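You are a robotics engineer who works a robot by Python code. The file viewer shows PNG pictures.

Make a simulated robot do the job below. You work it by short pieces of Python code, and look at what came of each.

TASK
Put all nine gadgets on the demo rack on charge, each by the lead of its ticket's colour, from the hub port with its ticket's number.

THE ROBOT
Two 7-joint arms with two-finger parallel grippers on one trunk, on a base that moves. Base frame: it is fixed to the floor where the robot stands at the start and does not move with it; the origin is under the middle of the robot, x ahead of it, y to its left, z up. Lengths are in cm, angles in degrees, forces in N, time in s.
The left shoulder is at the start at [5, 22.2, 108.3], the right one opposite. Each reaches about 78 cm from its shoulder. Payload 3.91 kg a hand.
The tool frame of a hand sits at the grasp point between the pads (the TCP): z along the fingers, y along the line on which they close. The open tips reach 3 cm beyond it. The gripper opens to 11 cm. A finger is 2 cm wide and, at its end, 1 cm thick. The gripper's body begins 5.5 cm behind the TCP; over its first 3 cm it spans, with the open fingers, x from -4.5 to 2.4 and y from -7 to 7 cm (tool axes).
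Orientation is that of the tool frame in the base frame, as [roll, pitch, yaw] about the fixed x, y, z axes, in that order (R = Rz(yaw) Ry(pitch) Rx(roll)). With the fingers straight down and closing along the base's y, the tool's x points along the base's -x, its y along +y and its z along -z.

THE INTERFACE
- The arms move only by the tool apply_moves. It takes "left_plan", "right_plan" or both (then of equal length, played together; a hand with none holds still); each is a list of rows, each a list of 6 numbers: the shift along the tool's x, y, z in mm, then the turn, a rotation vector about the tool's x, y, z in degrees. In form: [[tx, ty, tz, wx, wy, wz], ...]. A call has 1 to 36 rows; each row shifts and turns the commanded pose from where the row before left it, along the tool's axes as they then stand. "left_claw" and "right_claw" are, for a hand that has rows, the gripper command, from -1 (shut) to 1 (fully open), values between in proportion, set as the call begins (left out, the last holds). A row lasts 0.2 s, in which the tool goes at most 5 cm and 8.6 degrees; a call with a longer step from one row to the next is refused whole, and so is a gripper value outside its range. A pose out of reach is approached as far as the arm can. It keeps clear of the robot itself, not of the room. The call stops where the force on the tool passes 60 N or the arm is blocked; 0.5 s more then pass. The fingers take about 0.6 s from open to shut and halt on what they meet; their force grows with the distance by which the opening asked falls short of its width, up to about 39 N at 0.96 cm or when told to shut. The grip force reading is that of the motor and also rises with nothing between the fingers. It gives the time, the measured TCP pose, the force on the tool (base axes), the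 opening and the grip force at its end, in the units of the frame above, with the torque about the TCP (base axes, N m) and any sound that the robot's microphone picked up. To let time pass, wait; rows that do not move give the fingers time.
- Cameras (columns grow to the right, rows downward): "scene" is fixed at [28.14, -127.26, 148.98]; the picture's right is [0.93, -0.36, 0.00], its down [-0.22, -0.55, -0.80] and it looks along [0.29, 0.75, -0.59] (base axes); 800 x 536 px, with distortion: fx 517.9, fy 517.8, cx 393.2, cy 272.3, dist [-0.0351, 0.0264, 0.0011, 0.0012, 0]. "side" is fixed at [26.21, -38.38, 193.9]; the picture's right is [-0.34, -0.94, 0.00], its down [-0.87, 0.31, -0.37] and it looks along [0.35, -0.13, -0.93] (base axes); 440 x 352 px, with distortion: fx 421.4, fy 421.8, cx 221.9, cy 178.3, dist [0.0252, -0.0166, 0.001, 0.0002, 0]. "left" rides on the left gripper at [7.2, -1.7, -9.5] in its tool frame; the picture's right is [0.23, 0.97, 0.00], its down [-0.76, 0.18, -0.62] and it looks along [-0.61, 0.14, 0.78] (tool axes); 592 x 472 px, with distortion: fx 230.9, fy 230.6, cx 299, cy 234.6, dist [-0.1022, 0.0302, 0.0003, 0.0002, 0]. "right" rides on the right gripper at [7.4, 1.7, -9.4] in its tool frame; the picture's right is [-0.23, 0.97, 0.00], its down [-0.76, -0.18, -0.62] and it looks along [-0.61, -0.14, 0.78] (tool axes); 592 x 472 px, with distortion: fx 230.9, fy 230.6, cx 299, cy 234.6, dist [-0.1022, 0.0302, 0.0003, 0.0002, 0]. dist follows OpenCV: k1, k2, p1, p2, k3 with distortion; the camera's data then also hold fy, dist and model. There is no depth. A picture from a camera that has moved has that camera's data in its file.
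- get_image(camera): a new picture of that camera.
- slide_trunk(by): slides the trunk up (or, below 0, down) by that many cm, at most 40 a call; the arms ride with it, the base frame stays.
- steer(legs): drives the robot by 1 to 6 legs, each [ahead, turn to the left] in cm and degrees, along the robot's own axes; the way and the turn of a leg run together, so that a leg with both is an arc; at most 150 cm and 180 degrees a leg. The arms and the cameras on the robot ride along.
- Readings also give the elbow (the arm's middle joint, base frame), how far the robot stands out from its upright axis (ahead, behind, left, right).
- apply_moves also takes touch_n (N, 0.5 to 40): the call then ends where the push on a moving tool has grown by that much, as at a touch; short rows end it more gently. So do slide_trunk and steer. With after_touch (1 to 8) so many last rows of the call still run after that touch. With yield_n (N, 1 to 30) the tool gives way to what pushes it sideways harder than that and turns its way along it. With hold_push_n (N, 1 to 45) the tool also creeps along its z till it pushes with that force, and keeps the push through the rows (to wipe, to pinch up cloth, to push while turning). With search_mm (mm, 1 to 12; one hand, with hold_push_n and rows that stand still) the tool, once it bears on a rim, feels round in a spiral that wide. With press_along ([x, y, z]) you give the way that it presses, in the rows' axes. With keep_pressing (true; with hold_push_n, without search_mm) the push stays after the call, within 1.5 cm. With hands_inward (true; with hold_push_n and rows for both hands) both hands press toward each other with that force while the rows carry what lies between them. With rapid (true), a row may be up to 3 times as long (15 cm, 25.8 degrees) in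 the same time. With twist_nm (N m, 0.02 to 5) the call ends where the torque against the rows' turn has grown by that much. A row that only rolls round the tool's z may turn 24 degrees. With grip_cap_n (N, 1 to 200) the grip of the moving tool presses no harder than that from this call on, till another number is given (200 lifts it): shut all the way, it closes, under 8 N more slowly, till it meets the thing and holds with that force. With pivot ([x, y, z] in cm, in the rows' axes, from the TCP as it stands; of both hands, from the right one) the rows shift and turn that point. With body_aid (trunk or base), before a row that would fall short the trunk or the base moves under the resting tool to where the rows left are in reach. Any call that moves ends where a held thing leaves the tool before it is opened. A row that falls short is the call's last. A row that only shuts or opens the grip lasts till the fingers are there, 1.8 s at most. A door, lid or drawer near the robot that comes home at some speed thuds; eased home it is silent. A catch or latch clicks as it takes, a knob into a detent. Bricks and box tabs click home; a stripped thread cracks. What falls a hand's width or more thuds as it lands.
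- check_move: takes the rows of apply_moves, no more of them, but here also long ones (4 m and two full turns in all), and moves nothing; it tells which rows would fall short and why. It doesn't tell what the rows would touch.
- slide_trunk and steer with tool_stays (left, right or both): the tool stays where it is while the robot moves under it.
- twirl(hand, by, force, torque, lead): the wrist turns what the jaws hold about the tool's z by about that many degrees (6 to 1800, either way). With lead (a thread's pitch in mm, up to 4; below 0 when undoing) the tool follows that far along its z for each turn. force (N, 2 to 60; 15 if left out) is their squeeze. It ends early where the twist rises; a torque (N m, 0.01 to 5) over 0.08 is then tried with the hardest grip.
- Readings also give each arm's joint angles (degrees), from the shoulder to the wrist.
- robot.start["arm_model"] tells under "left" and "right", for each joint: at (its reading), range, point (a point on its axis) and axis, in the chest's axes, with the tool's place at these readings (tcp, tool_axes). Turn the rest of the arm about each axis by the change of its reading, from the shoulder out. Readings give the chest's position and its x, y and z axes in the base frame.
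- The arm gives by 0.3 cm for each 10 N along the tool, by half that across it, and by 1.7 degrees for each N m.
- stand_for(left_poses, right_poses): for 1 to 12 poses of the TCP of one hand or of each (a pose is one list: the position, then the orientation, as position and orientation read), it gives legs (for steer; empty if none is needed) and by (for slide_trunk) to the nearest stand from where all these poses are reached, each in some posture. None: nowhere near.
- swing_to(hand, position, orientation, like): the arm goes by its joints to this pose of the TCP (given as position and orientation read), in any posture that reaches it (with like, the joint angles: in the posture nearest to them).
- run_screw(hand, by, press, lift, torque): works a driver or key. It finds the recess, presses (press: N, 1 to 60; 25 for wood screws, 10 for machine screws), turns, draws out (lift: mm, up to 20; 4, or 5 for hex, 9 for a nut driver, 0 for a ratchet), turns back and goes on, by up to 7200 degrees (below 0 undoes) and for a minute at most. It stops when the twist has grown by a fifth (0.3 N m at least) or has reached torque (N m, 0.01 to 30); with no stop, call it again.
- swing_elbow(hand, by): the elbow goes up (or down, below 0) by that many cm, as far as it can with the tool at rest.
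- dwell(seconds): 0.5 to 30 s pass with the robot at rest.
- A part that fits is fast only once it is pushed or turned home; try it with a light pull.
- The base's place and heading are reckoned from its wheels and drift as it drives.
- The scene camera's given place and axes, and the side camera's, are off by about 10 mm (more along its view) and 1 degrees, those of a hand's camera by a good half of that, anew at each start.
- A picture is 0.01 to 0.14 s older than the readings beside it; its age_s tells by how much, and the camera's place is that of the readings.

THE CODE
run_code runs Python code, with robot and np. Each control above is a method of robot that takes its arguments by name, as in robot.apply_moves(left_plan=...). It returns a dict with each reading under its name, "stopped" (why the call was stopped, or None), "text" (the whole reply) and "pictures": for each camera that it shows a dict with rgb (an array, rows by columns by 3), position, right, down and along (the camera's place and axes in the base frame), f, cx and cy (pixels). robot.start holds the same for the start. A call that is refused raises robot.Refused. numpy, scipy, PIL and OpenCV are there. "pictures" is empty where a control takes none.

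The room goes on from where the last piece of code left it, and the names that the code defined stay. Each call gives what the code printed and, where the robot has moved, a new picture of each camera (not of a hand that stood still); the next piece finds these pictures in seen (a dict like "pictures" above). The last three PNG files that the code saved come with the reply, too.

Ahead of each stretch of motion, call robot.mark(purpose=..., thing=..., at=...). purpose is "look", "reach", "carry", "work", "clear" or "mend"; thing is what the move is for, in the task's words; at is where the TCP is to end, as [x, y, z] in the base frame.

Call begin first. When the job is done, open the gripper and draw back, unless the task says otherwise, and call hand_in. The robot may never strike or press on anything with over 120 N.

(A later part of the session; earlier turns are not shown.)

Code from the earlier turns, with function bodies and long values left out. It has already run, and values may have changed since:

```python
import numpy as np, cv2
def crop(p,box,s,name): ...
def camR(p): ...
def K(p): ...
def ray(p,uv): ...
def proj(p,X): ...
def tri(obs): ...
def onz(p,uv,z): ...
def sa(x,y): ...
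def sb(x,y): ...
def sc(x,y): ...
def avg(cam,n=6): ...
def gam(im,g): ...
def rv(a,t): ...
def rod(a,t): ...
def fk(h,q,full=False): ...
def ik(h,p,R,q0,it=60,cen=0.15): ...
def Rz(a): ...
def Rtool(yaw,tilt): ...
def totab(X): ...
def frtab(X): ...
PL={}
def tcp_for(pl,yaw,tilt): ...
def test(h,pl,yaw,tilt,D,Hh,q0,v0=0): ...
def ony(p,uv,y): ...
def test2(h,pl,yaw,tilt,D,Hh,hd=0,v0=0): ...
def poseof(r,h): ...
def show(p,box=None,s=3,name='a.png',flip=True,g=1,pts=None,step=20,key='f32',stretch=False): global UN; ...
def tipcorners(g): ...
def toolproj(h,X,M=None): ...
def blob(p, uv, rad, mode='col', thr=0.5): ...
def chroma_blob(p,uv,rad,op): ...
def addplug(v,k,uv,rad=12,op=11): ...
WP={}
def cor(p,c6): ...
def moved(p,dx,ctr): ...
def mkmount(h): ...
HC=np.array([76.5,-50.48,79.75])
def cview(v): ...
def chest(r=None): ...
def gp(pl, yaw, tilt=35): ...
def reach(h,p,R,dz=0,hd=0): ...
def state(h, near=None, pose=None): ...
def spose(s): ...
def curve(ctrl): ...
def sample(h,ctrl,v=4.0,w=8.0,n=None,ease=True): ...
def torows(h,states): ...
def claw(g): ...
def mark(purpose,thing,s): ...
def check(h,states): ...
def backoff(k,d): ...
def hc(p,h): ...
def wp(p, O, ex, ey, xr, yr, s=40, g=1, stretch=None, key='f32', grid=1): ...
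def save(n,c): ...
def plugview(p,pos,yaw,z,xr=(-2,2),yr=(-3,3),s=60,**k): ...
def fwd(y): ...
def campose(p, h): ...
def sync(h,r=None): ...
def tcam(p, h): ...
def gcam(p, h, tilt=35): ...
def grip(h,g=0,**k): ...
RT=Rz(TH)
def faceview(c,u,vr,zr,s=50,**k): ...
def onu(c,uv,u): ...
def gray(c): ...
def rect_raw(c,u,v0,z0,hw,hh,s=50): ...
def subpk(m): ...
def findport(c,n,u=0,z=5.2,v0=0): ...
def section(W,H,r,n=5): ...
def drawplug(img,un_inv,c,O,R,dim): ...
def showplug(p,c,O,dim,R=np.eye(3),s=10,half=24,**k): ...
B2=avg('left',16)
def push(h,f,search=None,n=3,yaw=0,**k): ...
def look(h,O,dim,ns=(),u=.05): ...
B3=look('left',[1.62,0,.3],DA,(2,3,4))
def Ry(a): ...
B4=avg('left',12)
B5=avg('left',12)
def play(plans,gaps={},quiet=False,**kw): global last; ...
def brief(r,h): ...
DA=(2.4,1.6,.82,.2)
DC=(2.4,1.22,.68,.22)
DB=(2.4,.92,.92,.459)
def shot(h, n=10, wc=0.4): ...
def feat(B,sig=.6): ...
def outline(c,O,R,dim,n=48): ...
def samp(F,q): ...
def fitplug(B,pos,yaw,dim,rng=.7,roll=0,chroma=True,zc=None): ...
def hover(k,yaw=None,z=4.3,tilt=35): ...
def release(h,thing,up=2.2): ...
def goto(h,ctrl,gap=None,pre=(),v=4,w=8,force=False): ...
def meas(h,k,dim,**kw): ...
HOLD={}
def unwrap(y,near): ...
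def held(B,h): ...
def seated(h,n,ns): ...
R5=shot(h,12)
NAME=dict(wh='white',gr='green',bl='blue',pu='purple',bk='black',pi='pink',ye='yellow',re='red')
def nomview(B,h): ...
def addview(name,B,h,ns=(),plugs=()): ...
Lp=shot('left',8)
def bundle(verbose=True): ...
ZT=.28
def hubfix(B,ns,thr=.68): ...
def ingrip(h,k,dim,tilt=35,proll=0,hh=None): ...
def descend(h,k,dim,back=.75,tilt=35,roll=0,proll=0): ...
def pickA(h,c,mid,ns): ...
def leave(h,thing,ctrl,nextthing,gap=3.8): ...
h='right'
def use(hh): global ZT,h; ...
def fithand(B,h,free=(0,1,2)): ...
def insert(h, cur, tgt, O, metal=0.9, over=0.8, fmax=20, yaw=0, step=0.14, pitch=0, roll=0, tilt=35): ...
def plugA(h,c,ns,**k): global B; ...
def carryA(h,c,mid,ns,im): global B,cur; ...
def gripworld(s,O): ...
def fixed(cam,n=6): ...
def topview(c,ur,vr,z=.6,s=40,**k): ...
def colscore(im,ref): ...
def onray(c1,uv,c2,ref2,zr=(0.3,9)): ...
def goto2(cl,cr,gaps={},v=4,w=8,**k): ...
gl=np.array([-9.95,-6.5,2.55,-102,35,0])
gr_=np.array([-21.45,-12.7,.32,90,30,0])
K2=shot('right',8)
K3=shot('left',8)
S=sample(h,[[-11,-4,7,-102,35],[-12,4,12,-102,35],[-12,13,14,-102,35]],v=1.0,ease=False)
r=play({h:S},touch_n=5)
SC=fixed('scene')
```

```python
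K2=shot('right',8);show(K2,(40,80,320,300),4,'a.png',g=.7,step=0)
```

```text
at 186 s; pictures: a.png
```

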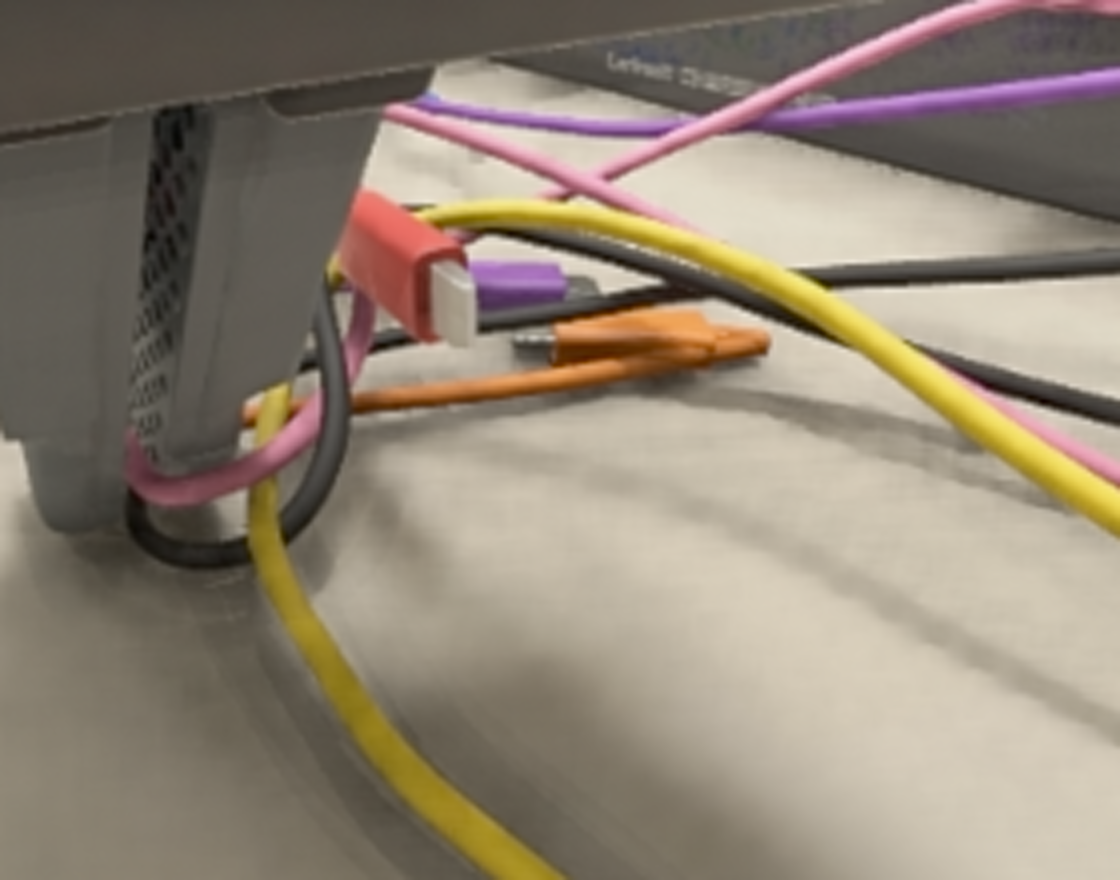

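```python
S=sample(h,[[-12,18,15,-102,35],[-10.5,23,14,-102,35]],v=.8,ease=False)
r=play({h:S},touch_n=5)
K2=shot('right',8);show(K2,(40,80,320,300),3,'a.png',g=.7,step=0)
K3=shot('left',8);show(K3,(220,100,420,260),4,'b.png',g=.8,step=0)
```

```text
left t 190.7 | at [ -10.6    23.     14.07 -101.94   34.9     0.08] F [-0.2 -1.1 -1. ] gap 0.3 13.3 q [55, 56, -58, 94, 105, -81, -71] zc 120.51
at 192 s; pictures: scene, left, side, a.png, b.png
```

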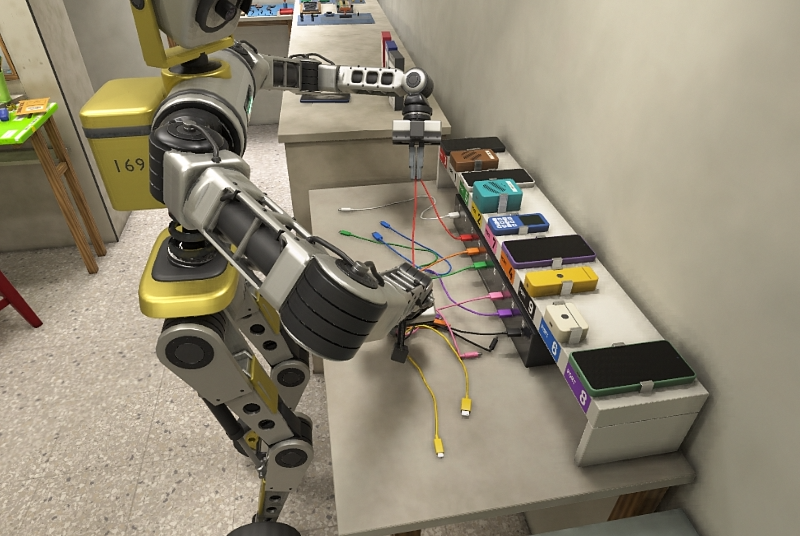

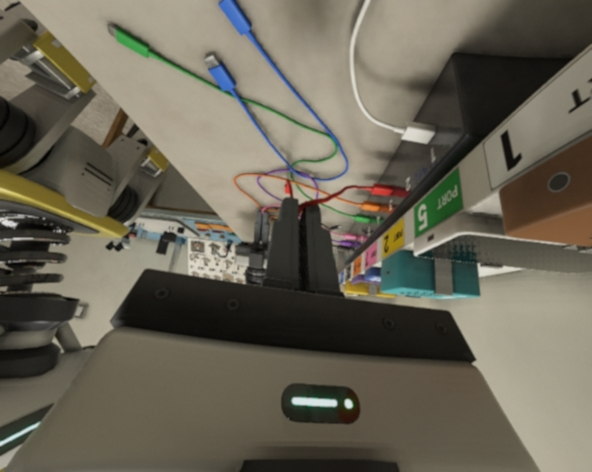

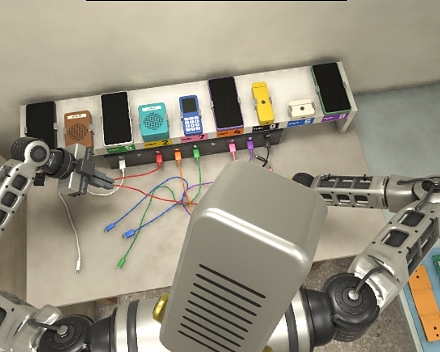

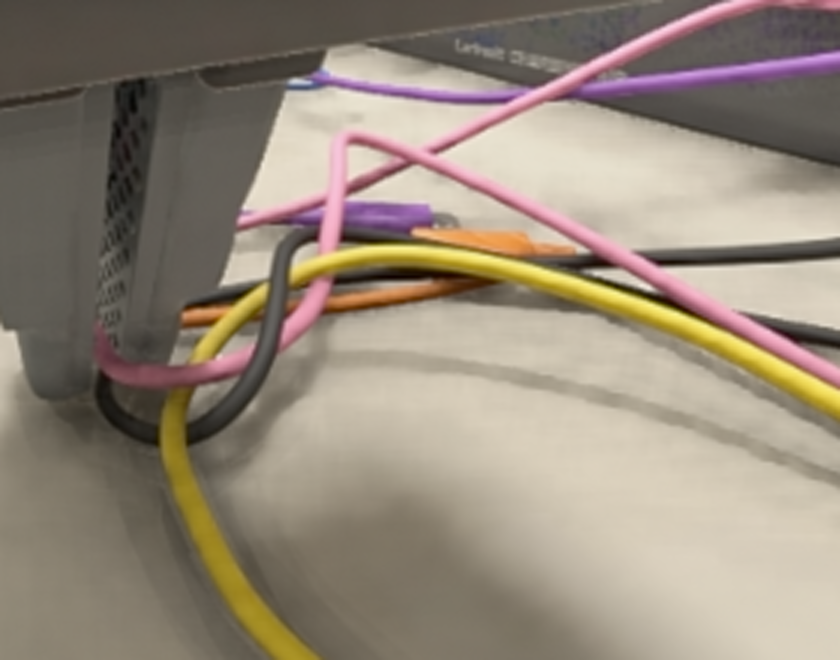

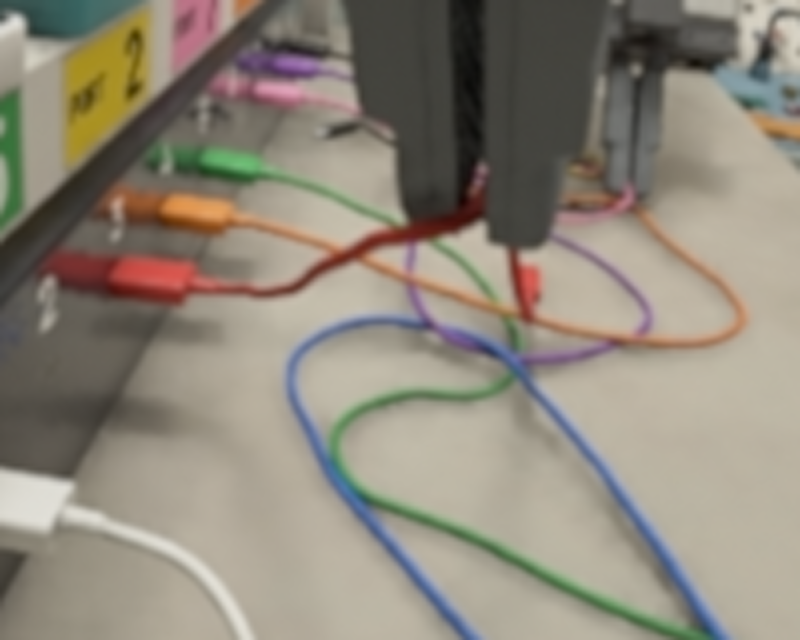

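```python
SD=fixed('side',10)
save('a.png',np.hstack([topview(SD,(-28,-2),(-8,14),.8,26,grid=2,g=.9),topview(K3,(-28,-2),(-8,14),.8,26,grid=2,g=.9)]))
```

```text
at 192 s; pictures: a.png
```

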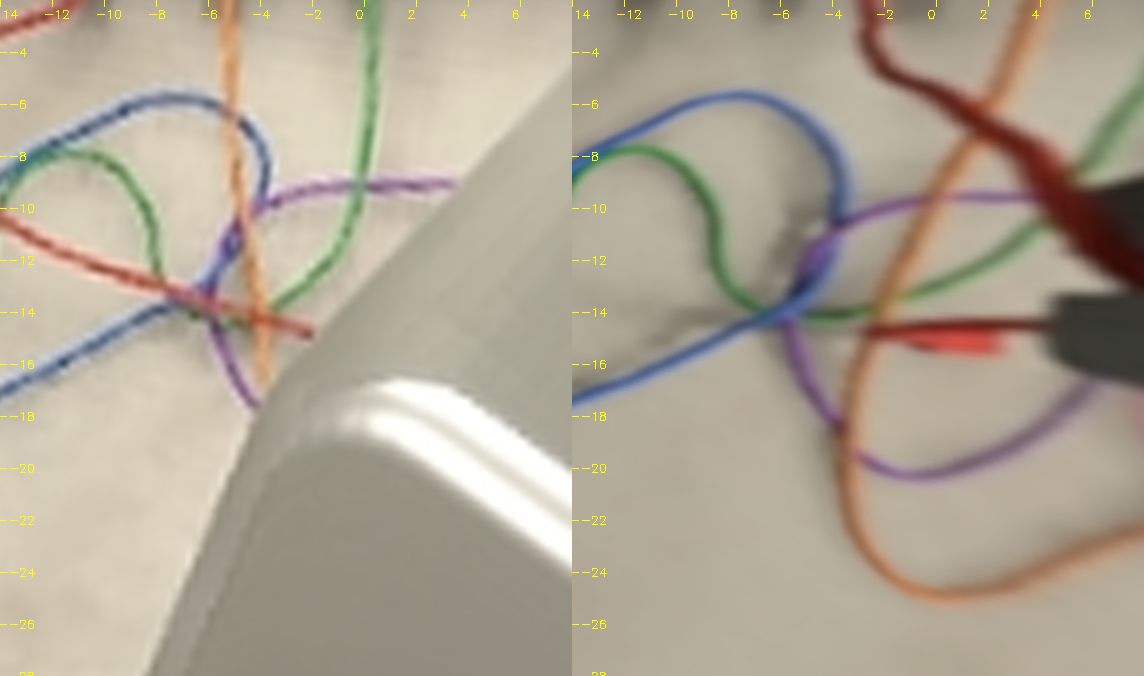

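```python
SC=fixed('scene');q=chroma_blob(SC,(466,404),14,13);p=totab(onz(SC,q,HC[2]+.72));tp=totab(onz(SC,(465.5,414.5),HC[2]+.72));y=np.degrees(np.arctan2(*(tp-p)[1::-1]));print(p,y);PL['yeA']=(p[:2],y)
use('left');g=np.array([-12,24.5,4.5,-102,35,0]);mark('clear','red cable',g)
r=goto(h,[[-11.5,24.5,9,-102,35],g],v=3)
sl=state('left');sr=state('right');gl=np.array([-15,-.5,6,-95,35,0]);gy=hover('yeA')
mark('reach','red lead, gadget plug; yellow lead, hub plug',gl)
r=play({'left':np.array([sl,sl+[0,0,1,0,0,0]]),'right':np.array([sr,sr+[0,0,.6,0,0,0]])},{'left':3.2,'right':2.2},grip_cap_n=200,quiet=True)
r=goto2([sl+[0,0,7,0,0,0],[-14,12,13,-100,35],gl+[0,1,4,0,0,0],gl],[sr+[0,0,9,0,0,0],[-18,-24,14,0,30],gy+[0,0,7,15,0,0],gy],{'right':2.6})
if r:
    K3=shot('left',8);show(K3,(230,90,380,210),6,'b.png',g=.8)
    use('right');B=meas(h,'yeA',DA)
```

```text
[-13.01 -31.4    0.72] -108.57204864064377
left t 193.3 | at [ -11.93   24.62    4.36 -101.94   34.9     0.08] F [0.5 0.5 0.5] gap 0.28 13.7 q [45, 56, -60, 88, 101, -72, -81] zc 120.51
left t 200.6 | at [-14.94  -0.59   6.02 -94.77  34.9    0.33] F [ 0.1  0.  -1.2] gap 3.18 0.1 q [51, 28, -72, 99, 74, -63, -33] zc 120.72
right t 200.6 | at [ -12.82  -30.78    4.4  -108.58   35.2     0.16] F [-0.9  0.   0.3] gap 2.62 0.1 q [68, 43, -93, 89, 60, -105, 157] zc 120.72
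yeA was [-13.01 -31.4 ] -108.6 now [-12.85 -32.77] -102.6 hand [ -12.74  -30.71    4.3  -108.56   35.21    0.2 ]
at 201 s; pictures: scene, right, left, side, b.png, a.png
```

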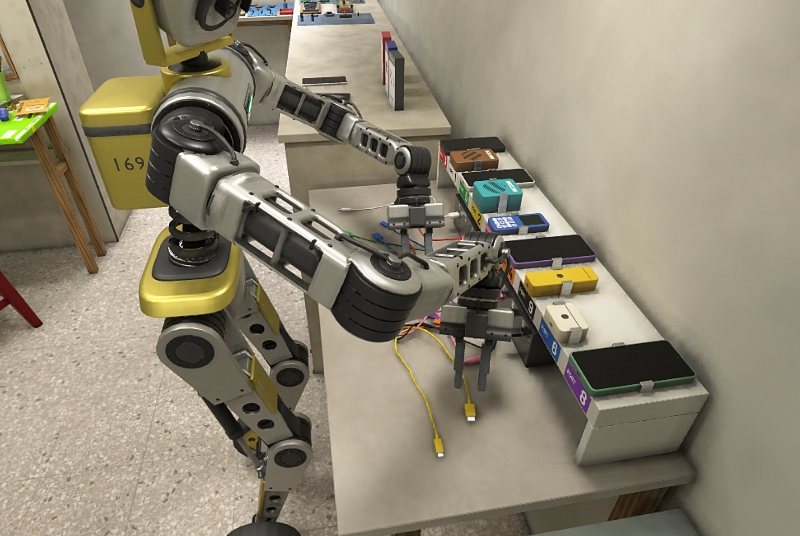

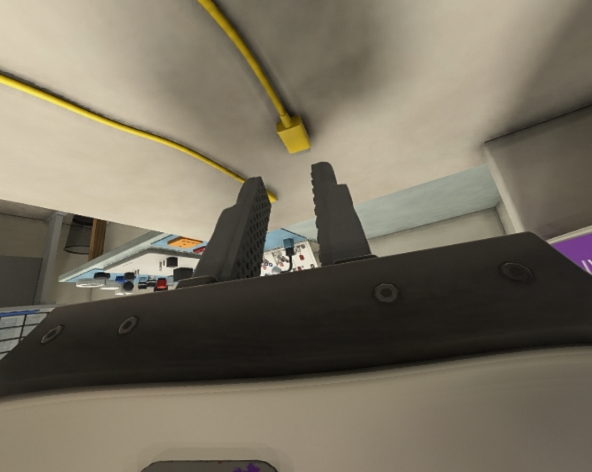

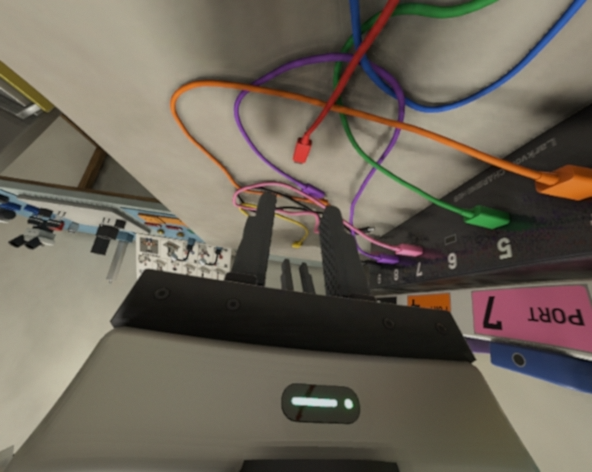

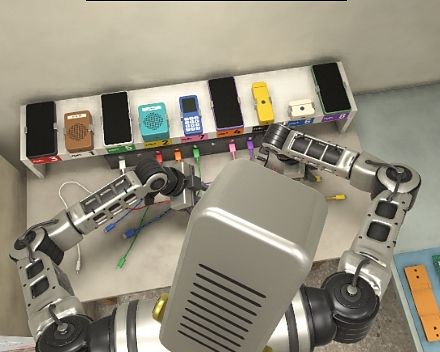

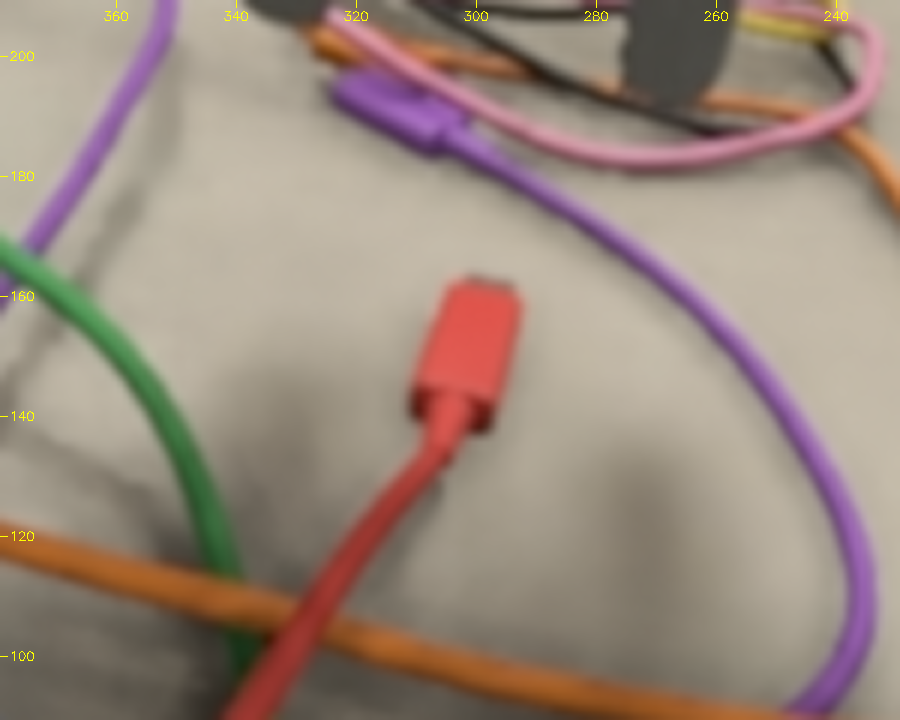

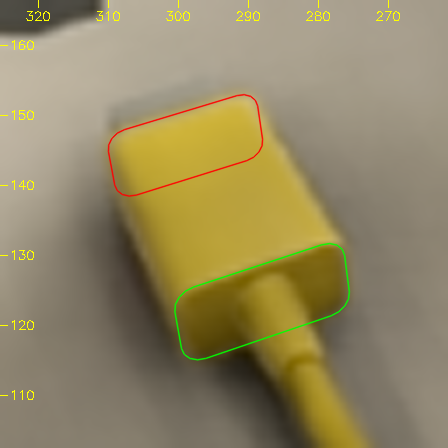

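```python
use('left');p=totab(onz(K3,(302,151),HC[2]+ZT+.34));PL['reS']=(p[:2],-95);B=meas(h,'reS',DC)
ims=[faceview(hc(B3,'left'),-.1,(37,43),(12.5,17.5),40,g=.7),faceview(hc(B3,'left'),-.1,(7,13),(12.5,17.5),40,g=.7)]
ims+=[faceview(R5,-.1,(v-3,v+3),(12.5,17.5),40,g=.7) for v in(0,-10,-20,-30)]
LP=[r_ for r_ in(Lp,)]
ims2=[faceview(K3,-.1,(-3,3),(12.5,17.5),40,g=.7),faceview(Lp,-.1,(27,33),(12.5,17.5),40,g=.7),faceview(Lp,-.1,(17,23),(12.5,17.5),40,g=.7),faceview(Lp,-.1,(7,13),(12.5,17.5),40,g=.7),faceview(cview('scene'),-.1,(-43,-37),(12.5,17.5),40,g=.7),faceview(cview('L1'),-.1,(-43,-37),(12.5,17.5),40,g=.7)]
save('b.png',np.vstack([np.hstack(ims),np.hstack(ims2)]))
```

```text
reS was [-15.3   -2.53] -95 now [-15.36  -2.51] -92.9 hand [-14.95  -0.52   6.   -94.73  34.79   0.26]
at 201 s; pictures: a.png, b.png
```

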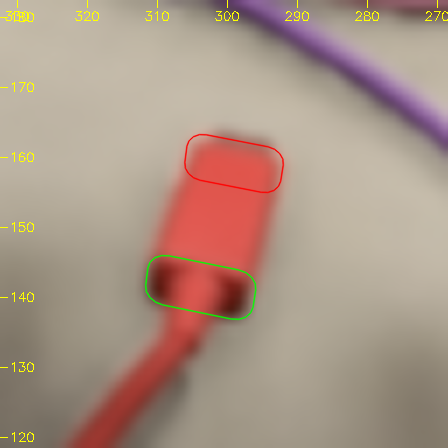

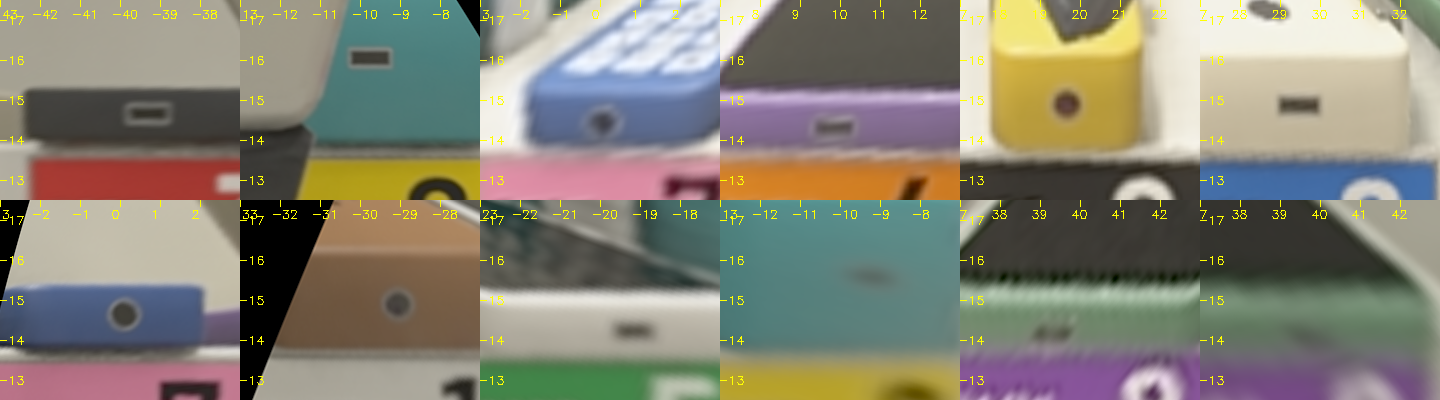

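```python
order=['re','wh','gr','ye','pi','or','bk','bl','pu'];ROUND=('wh','pi','bk')
GP={c:np.array([-.2,(4-i)*9.8,z]) for i,(c,z) in enumerate(zip(order,[14.55,15.0,14.4,15.95,14.55,14.4,14.95,14.95,14.35]))}
def gtemplate(rnd):
    s=8;T=np.zeros((61*s,81*s),np.float32);cx,cy=40*s+s//2,30*s+s//2
    if rnd: cv2.circle(T,(cx,cy),int(.41*50*s),.25,-1);cv2.circle(T,(cx,cy),int(.31*50*s),-1,-1)
    else: cv2.rectangle(T,(cx-int(.57*50*s),cy-int(.27*50*s)),(cx+int(.57*50*s),cy+int(.27*50*s)),.25,-1);cv2.rectangle(T,(cx-int(.47*50*s),cy-int(.17*50*s)),(cx+int(.47*50*s),cy+int(.17*50*s)),-1,-1)
    T=cv2.GaussianBlur(cv2.resize(T,(81,61),interpolation=cv2.INTER_AREA),(0,0),2.5);return T[5:-5,15:-15] if rnd else T[13:-13,7:-7]
GT={k:gtemplate(k) for k in(0,1)}
def findg(B,c,hw=1.3,hh=.95):
    u,v,z=GP[c];im,uv=rect_raw(B,u,v,z,hw,hh);P=frtab(GP[c])-B['position']
    if uv.min()<0 or uv[...,0].max()>591 or P@B['along']<.5*np.linalg.norm(P):return None
    T=GT[c in ROUND];m=cv2.matchTemplate(gray(im),T,cv2.TM_CCOEFF_NORMED);i,j,sc=subpk(m)
    pv=v-((j+T.shape[1]//2)/50-hw);pz=z+hh-(i+T.shape[0]//2)/50
    return proj(B,frtab([u,pv,pz]))[0],sc,pv,pz
def recal(B,h):
    q=hc(nomview(B,h),h);q['tool']=B.get('tool') or campose(B,h);q['s']=state(h,pose=q['tool']);return q
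def hubcam(B,ns):
    s=hubfix(B,ns);d=s-B['s'];return moved(B,np.r_[RT@d[:3],0,0,d[3]],B['tool'][0])
V=[hubcam(recal(b,'left'),[2,3,4,5]) for b in(B2,B3,B4,B5)]+[hubcam(recal(R5,'right'),[7,8,9]),recal(Lp,'left'),K3,cview('L1')]
for c in order:
    ob=[]
    for i,b in enumerate(V):
        f=findg(b,c)
        if f and f[1]>.7:ob.append((b,f[0],i,f[2],f[3]))
    print(c,[(o[2],round(o[3],2),round(o[4],2)) for o in ob],totab(tri([o[:2] for o in ob])[0]) if len({min(o[2],3) if o[2]<4 else o[2] for o in ob}|set())>1 else '')
print([totab(WP[k]) for k in('torchport','budsport','tealport')])
```

```text
slots [2, 3, 4] shift [ 0.09  0.04 -0.03  0.03] rms 0.02
slots [2, 3, 4] shift [ 0.   -0.05 -0.16  0.09] rms 0.07
slots [2, 3, 4] shift [ 0.08  0.01 -0.21  0.21] rms 0.11
slots [2, 3, 4] shift [-0.08 -0.03  0.08  0.09] rms 0.09
slots [7, 8, 9] shift [0.12 0.12 0.02 0.07] rms 0.06
re [] 
wh [(5, np.float64(29.47), np.float64(15.18))] 
gr [(5, np.float64(19.65), np.float64(14.53))] 
ye [(0, np.float64(9.75), np.float64(15.88)), (1, np.float64(9.79), np.float64(15.88)), (2, np.float64(9.51), np.float64(15.9)), (3, np.float64(9.71), np.float64(15.89)), (4, np.float64(9.71), np.float64(15.96)), (5, np.float64(9.8), np.float64(15.9)), (7, np.float64(9.67), np.float64(15.83))] [-0.19  9.69 15.89]
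pi [(4, np.float64(-0.03), np.float64(14.59)), (6, np.float64(-0.01), np.float64(14.64))] [-0.2  -0.03 14.62]
or [(4, np.float64(-9.81), np.float64(14.46)), (5, np.float64(-10.22), np.float64(14.41)), (7, np.float64(-9.96), np.float64(14.27))] [-0.32 -9.88 14.49]
bk [(4, np.float64(-19.63), np.float64(15.06))] 
bl [(4, np.float64(-29.43), np.float64(15.02)), (7, np.float64(-29.69), np.float64(14.83))] [ -0.61 -29.28  15.29]
pu [(7, np.float64(-39.58), np.float64(14.2))] 
[array([ -0.15, -19.75,  14.94]), array([ -0.26, -29.65,  14.99]), array([-0.16,  9.65, 15.82])]
at 201 s; pictures: none, as the robot has not moved
```

```python
GN=dict(re='black phone',wh='brown speaker',gr='white phone',ye='teal speaker',pi='blue keypad phone',bk='yellow torch',bl='earbud case',pu='green phone');GN['or']='purple phone'
for c,z in dict(re=14.55,wh=15.12,gr=14.5,ye=15.89,pi=14.6,bk=15.0,bl=15.0,pu=14.42).items():GP[c][2]=z
GP['or'][2]=14.45
def gadfix(B,cs,thr=.6):
    ob=[]
    for c in cs:
        f=findg(B,c)
        if f is not None and f[1]>thr:ob.append((c,f))
    print('sockets',[(c,round(float(f[1]),2),round(f[2]-GP[c][1],2),round(f[3]-GP[c][2],2)) for c,f in ob]);return dict(ob)
def gadview(B,c,pt=None):
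    im=faceview(B,GP[c][0],(GP[c][1]-2,GP[c][1]+2),(GP[c][2]-2,GP[c][2]+2),108,g=.7,stretch=[0.5,99.5])[:432,:432].copy()
    if pt is not None:
        x=int(round((GP[c][1]+2-pt[0])*108));y=int(round((GP[c][2]+2-pt[1])*108));cv2.drawMarker(im,(x,y),(255,0,0),0,14,1)
        if c in ROUND:cv2.circle(im,(x,y),int(.36*108),(255,0,0),1,cv2.LINE_AA)
        else:cv2.rectangle(im,(x-56,y-24),(x+56,y+24),(255,0,0),1)
    return im
def lookS(h,c,im=None):
    global B,F
    B=shot(h,14);i=order.index(c);F=gadfix(B,order[max(i-2,0):i+3],.4);print('hand',B['s'])
    ims=[fithand(B,h),gadview(B,c,F[c][2:] if c in F else None)]
    save('a.png',np.hstack(([im[:432,:432]] if im is not None else [])+ims))
def carryS(h,c,mid,im=None,lift=5,v=3.5):
    r=grip(h)
    if not .6<r[h+'_finger_gap']<1.25: print('odd grip');return
    s0=state(h);O=HOLD[h]['O']
    goal=np.array([GP[c][0]-2.8-O[0],GP[c][1],GP[c][2]-O[2],0,35,0]);mark('carry','%s lead, plug to the %s'%(NAME[c],GN[c]),goal)
    r=goto(h,[s0+[0,0,lift,0,0,0]]+mid+[goal+[-4,0,.5,0,0,0],goal],v=v,w=7.5)
    if r: lookS(h,c,im)
def pickS(h,c,mid,**k):
    im,xs,dy,t=descend(h,c+'S',DB if c in ROUND else DC,back=.72 if h=='left' else .68)
    if not(t and 1.7<xs<2.3 and abs(dy)<.35): save('a.png',im);print('check first');return
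    carryS(h,c,mid,im,**k)
use('left');pickS(h,'re',[[-16,10,14,-65,35],[-14,33,17,-10,35]])
```

```text
(resync)
left t 205.1 | at [-15.22  -1.78   0.2  -92.63  34.8    0.25] F [ 0.6  0.5 -0.4] gap 3.18 0.1 q [46, 24, -74, 92, 69, -57, -35] zc 120.72
   > a touch in row 13; it went on from row 17
in grip frame: shoulder 2.14 side -0.08 yaw 0.5 z 0.33
left t 205.7 | at [-15.19  -1.82   0.36 -92.67  34.9    0.33] F [-0.1  0.1 -0.2] gap 1.1 39.7 q [46, 24, -74, 92, 69, -57, -35] zc 120.72
left t 209.5 | at [-5.29 39.08 14.53  0.03 35.2   0.33] F [ 0.2 -0.6 -0.2] gap 1.1 39.4 q [40, 76, -49, 113, 55, -58, 41] zc 120.7
sockets [('wh', 0.96, np.float64(-0.07), np.float64(-0.09)), ('gr', 0.94, np.float64(-0.06), np.float64(-0.1))]
hand [-5.21 39.19 14.44  0.04 35.16  0.32]
in hand: shoulder [2.14 0.   0.36] nose-up -9.4 roll -4.4
at 210 s; pictures: scene, left, side, a.png
```

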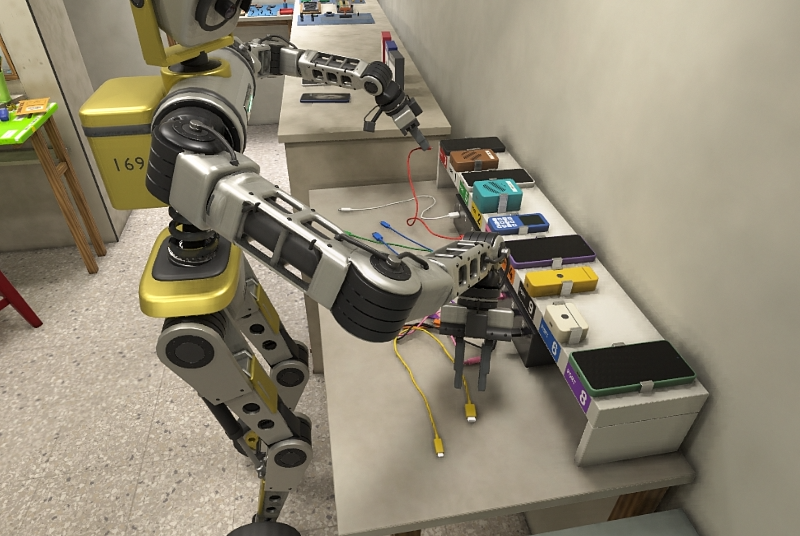

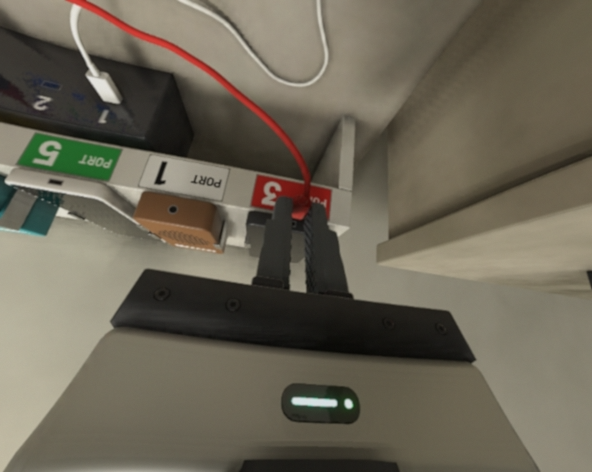

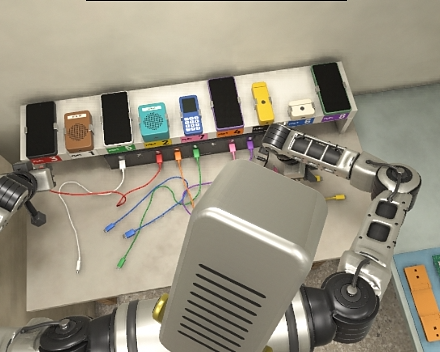

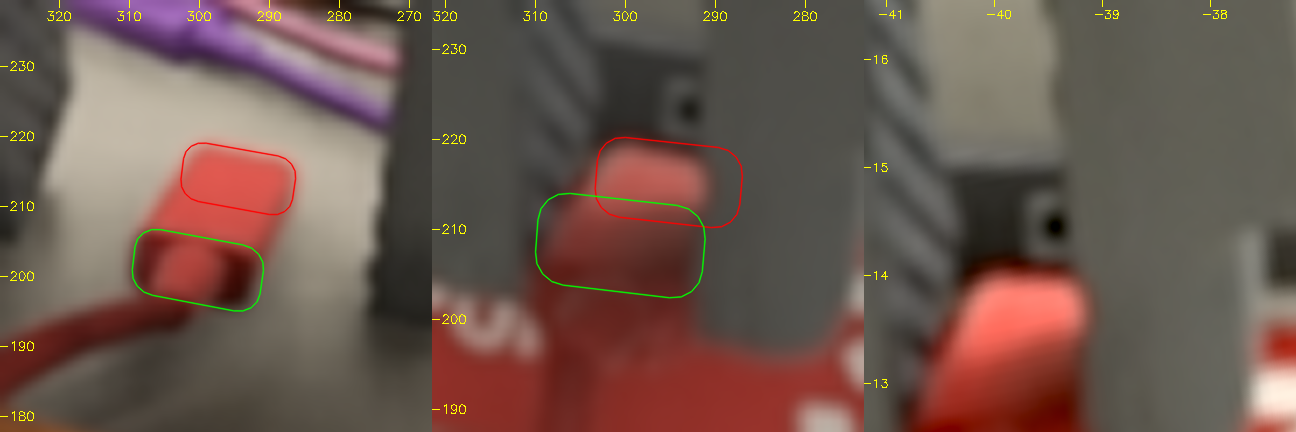

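```python
def wires(B,h,cands,**k):
    H=HOLD[h];c=gcam(B,h,H['tilt']);return np.hstack([showplug(B,c,O,H['dim'],R=Ry(-p),s=10,half=18,**k) for O,p in cands])
O=HOLD[h]['O'];print(O)
save('a.png',np.hstack([show(B,(280,188,316,224),10,None,stretch=[1,80],g=.9,step=10),wires(B,h,[(O,0),(O+[0,0,.05],2.5)],stretch=[1,80],g=.9)]))
```

```text
[2.14 0.   0.26]
at 210 s; pictures: a.png
```

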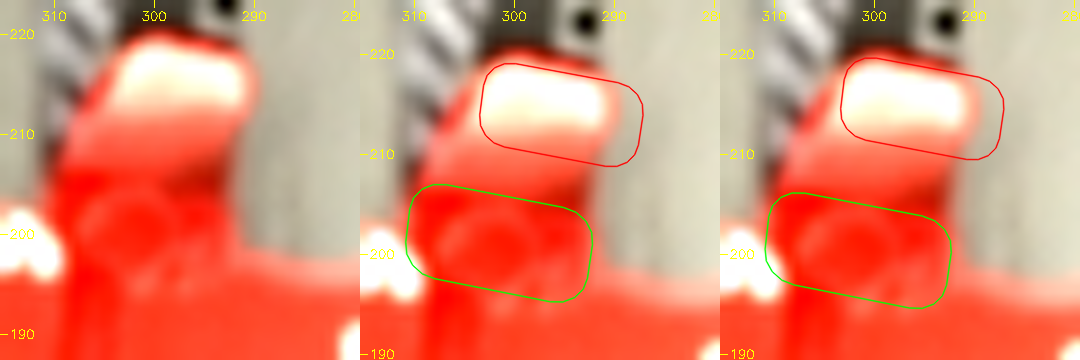

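```python
def plugS(h,c,tgt=None,O=None,pitch=None,roll=0,over=.75,fmax=18):
    global B
    H=HOLD[h];O=np.array(H.get('Of',H['O']) if O is None else O);pitch=H.get('pitch',0) if pitch is None else pitch
    tgt=np.array([GP[c][0],*(F[c][2:] if tgt is None else tgt)])
    mark('work','%s lead, plug into the %s'%(NAME[c],GN[c]),[*(tgt-O),0,35,0])
    ok=insert(h,B['s'],tgt,O,metal=.95 if c in ROUND else .68,over=over,fmax=fmax,pitch=pitch,roll=roll,step=.12)
    B=shot(h,10);i=order.index(c);gadfix(B,[x for x in order[max(i-2,0):i+3] if x!=c]);print('snap',ok,'socket from finger corner',tgt-B['s'][:3],'assumed',O)
    return ok
ok=plugS(h,'re',(39.14,14.46),[2.14,0,.29],1.0)
SD=fixed('side');SC=fixed('scene')
save('a.png',np.hstack([show(SD,(15,90,75,190),5,None,flip=False),show(SC,(400,110,500,210),5,None,flip=False)]))
```

```text
left t 214.5 | at [-2.1  39.17 14.14  0.33 34.5   0.33] F [ 3.7  0.4 -1.9] gap 1.1 38.9 q [43, 69, -49, 105, 55, -62, 36] zc 120.85
   > heard: snap
sockets [('wh', 0.94, np.float64(-0.06), np.float64(-0.11))]
snap True socket from finger corner [ 1.96 -0.06  0.31] assumed [2.14 0.   0.29]
at 215 s; pictures: scene, left, side, a.png
```

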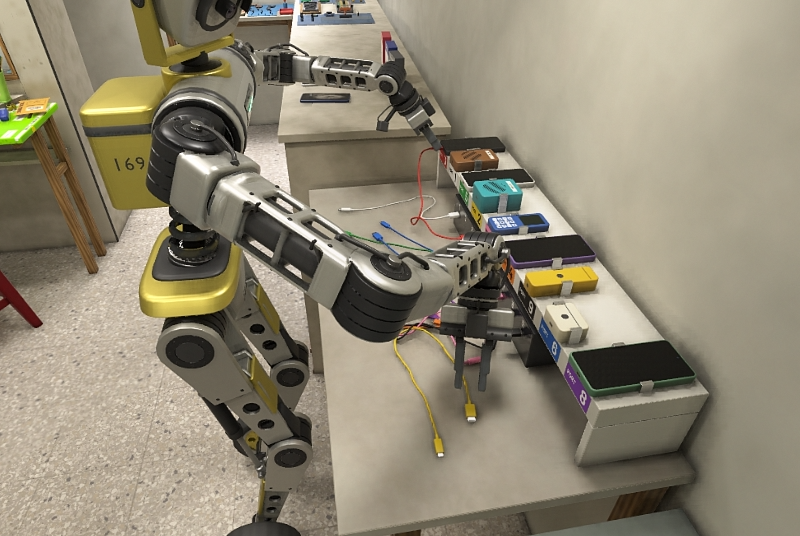

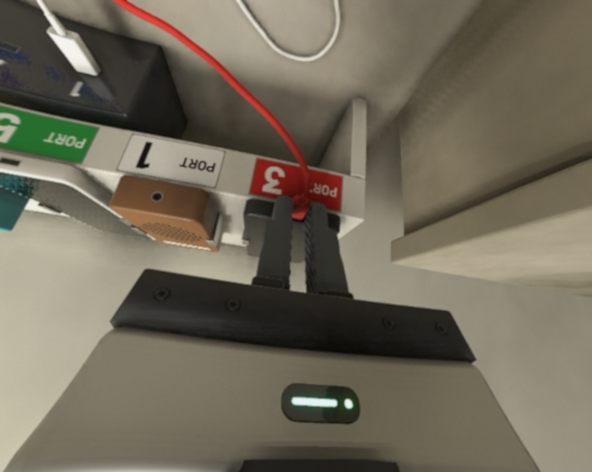

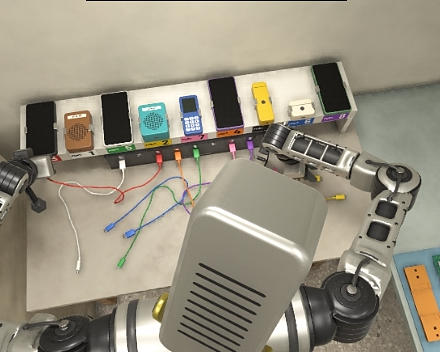

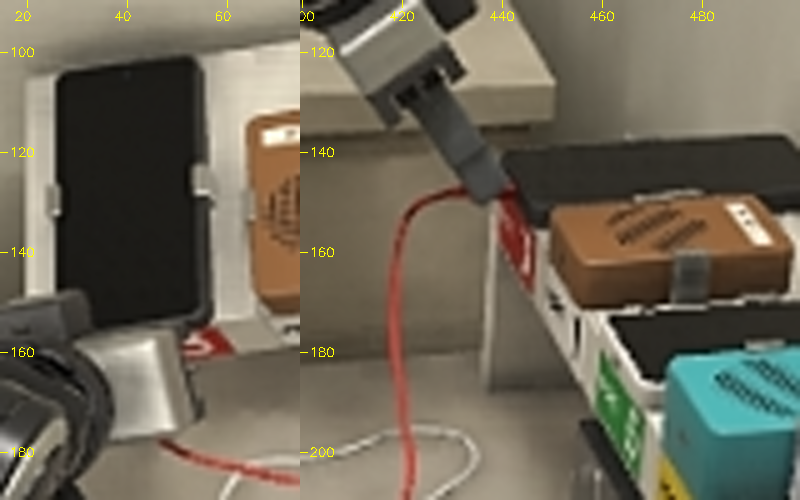

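```python
def insert(h,cur,tgt,O,metal=.9,over=.8,fmax=20,yaw=0,step=.14,pitch=0,roll=0,tilt=35):
    s0=state(h);Ow=rod([1,0,0],np.radians(-roll))@Ry(pitch)@np.array(O);want=np.r_[np.array(tgt)-Ow,yaw,tilt-pitch,-roll]
    d=want-cur;d[3:]*=np.abs(d[3:])>.6;end=s0+d
    free=d[0]-metal-.25
    xs=[free*f for f in(.2,.55,.85,1)]+list(np.arange(free+step,d[0]+over+.01,step));fr=[.45,.85,1,1]+[1]*99
    S=[np.r_[s0[0]+x,s0[1:]+(end[1:]-s0[1:])*f] for x,f in zip(xs,fr)]
    S.append(S[-1].copy());bk=S[-1][0]-end[0]-.15
    S+=[S[-1]-[bk*.6,0,0,0,0,0],S[-1]-[bk,0,0,0,0,0]]
    r=play({h:np.array(S)},touch_n=fmax,after_touch=2)
    return 'snap' in r['text']
SD=fixed('side');a=totab(onz(SD,(78.5,265),HC[2]+.8));print(a,PL['whS']);PL['whS']=(np.array([-26.7,35.4]),173)
g=hover('whS',-187)
r=leave(h,'red',[[-11,34,21,-15,32],[-21,28,19,-110,28],g+[0,-2,8,20,0,0],g],'white lead, gadget plug',gap=3.0)
if r:
    B=meas(h,'whS',DB,chroma=False);SD=fixed('side');show(SD,(15,90,135,190),5,'b.png',flip=False)
```

```text
[-26.41  35.22   0.8 ] (array([-26.22,  36.1 ]), np.float64(171.6773468005243))
left t 221.1 | at [ -26.02   35.29    4.13 -186.58   34.6    -0.41] F [-0.2 -0.7 -0.6] gap 2.98 0.0 q [43, 62, -66, 102, 84, -107, -147] zc 120.68
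whS was [-26.7  35.4] 173 now [-26.16  35.27] 174.1 hand [ -25.99   35.35    4.25 -186.68   34.56   -0.37]
at 221 s; pictures: scene, left, side, a.png, b.png
```

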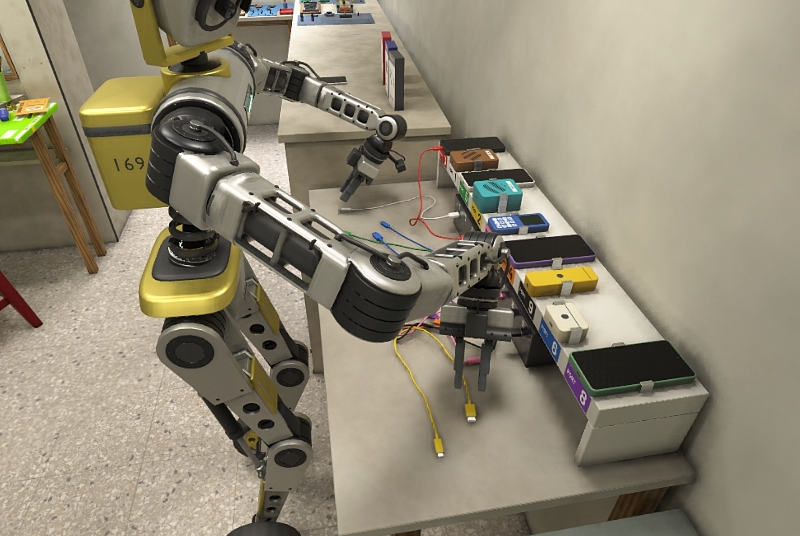

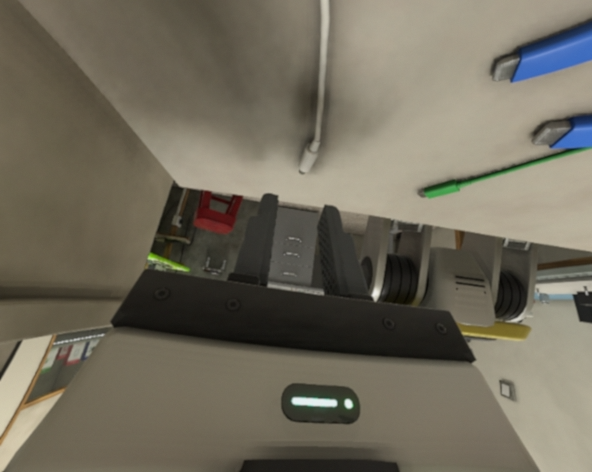

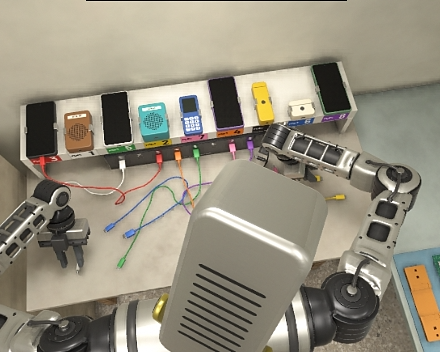

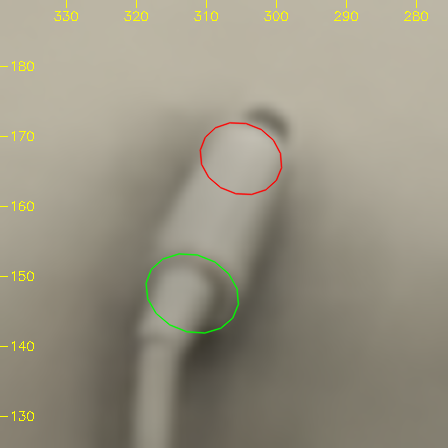

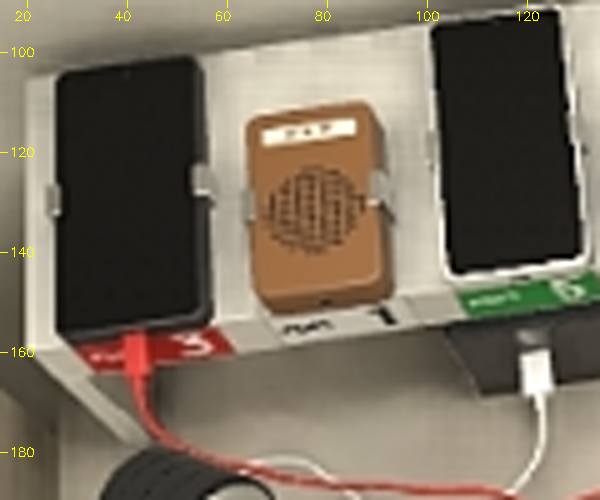

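```python
def carryS(h,c,mid,im=None,lift=5,v=3.5):
    r=grip(h)
    if not .6<r[h+'_finger_gap']<1.25: print('odd grip');return
    s0=state(h);O=HOLD[h]['O']
    goal=np.array([GP[c][0]-3.0-O[0],GP[c][1]+(.7 if h=='right' else -.6),GP[c][2]-O[2],0,35,0]);mark('carry','%s lead, plug to the %s'%(NAME[c],GN[c]),goal)
    r=goto(h,[s0+[0,0,lift,0,0,0]]+mid+[goal+[-4,0,.5,0,0,0],goal],v=v,w=7.5)
    if r: lookS(h,c,im)
PL['whS']=(np.array([-26.2,35.3]),172)
pickS(h,'wh',[[-24,30,15,-130,35],[-17,28,18,-15,35]])
```

```text
(resync)
left t 224.8 | at [ -25.57   35.09    0.28 -187.68   34.7    -0.41] F [-0.8  0.6  0.1] gap 2.98 0.0 q [41, 58, -68, 96, 80, -103, -150] zc 120.68
   > a touch in row 11; it went on from row 15
in grip frame: shoulder 2.19 side 0.02 yaw 2.1 z 0.3
left t 225.4 | at [ -25.54   35.09    0.29 -187.68   34.7    -0.41] F [-0.3  0.   0.2] gap 0.82 39.3 q [41, 58, -68, 96, 80, -103, -150] zc 120.68
left t 231.6 | at [-5.44 28.89 14.92  0.17 35.    0.25] F [ 0.9 -0.2  0.8] gap 0.87 39.7 q [43, 60, -50, 120, 42, -76, 53] zc 120.96
sockets [('re', 0.55, np.float64(-0.1), np.float64(0.44)), ('wh', 0.47, np.float64(-0.13), np.float64(-0.02)), ('gr', 0.94, np.float64(-0.16), np.float64(-0.13)), ('ye', 0.98, np.float64(-0.19), np.float64(-0.14))]
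hand [-5.42 28.85 14.83  0.13 35.08  0.22]
in hand: shoulder [2.19 0.   0.45] nose-up -5.3 roll -10.9
at 232 s; pictures: scene, left, side, a.png
```

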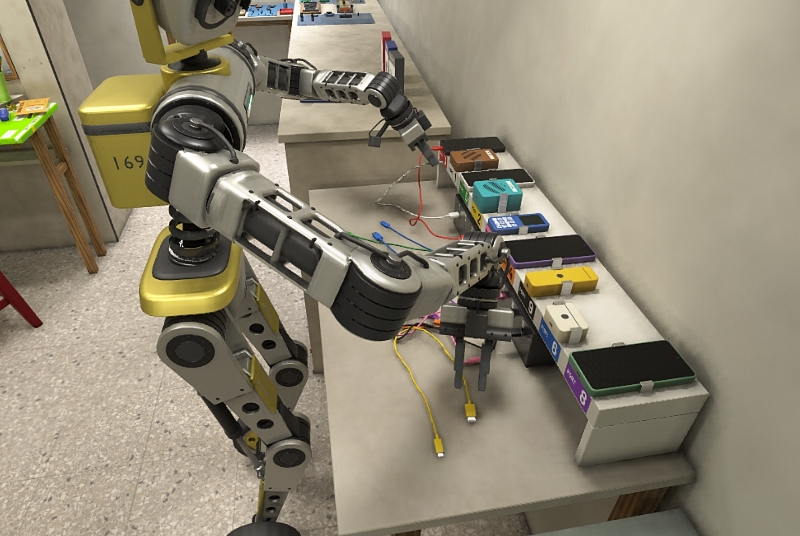

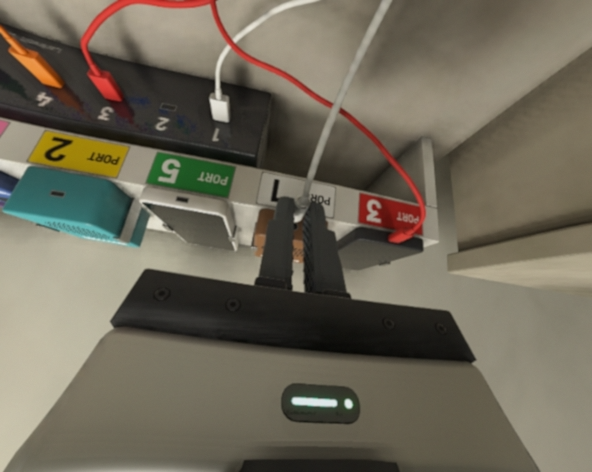

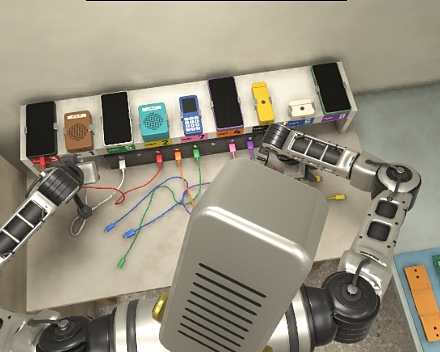

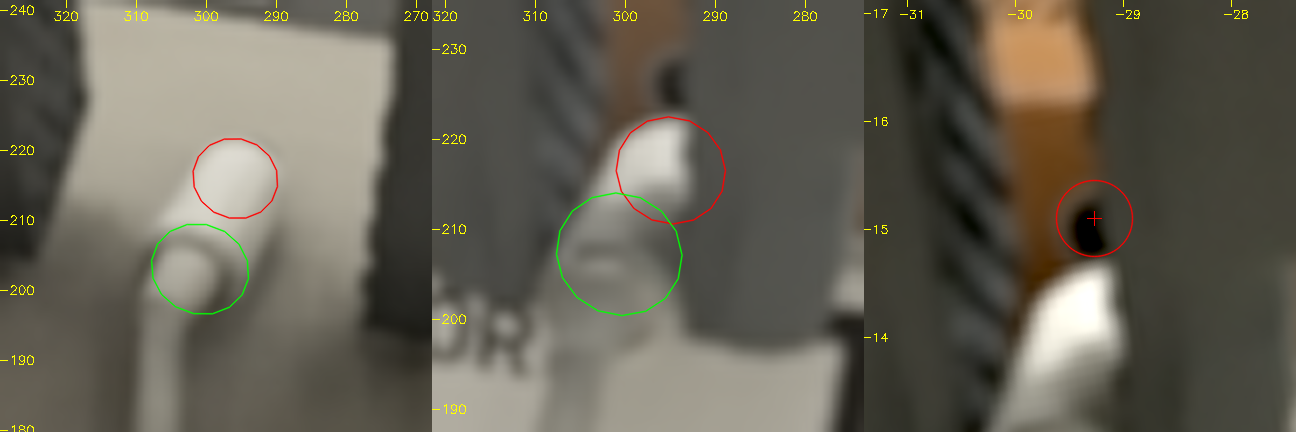

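```python
DB=(2.4,.96,.96,.479);HOLD[h]['dim']=DB
save('a.png',np.hstack([show(B,(282,190,318,226),10,None,stretch=[20,97],step=10),wires(B,h,[([2.1,0,.4],0),([2.1,0,.45],3)],stretch=[20,97]),wires(HOLD[h]['B'],h,[([2.1,0,.4],0)],stretch=[10,99])]))
```

```text
at 232 s; pictures: a.png
```

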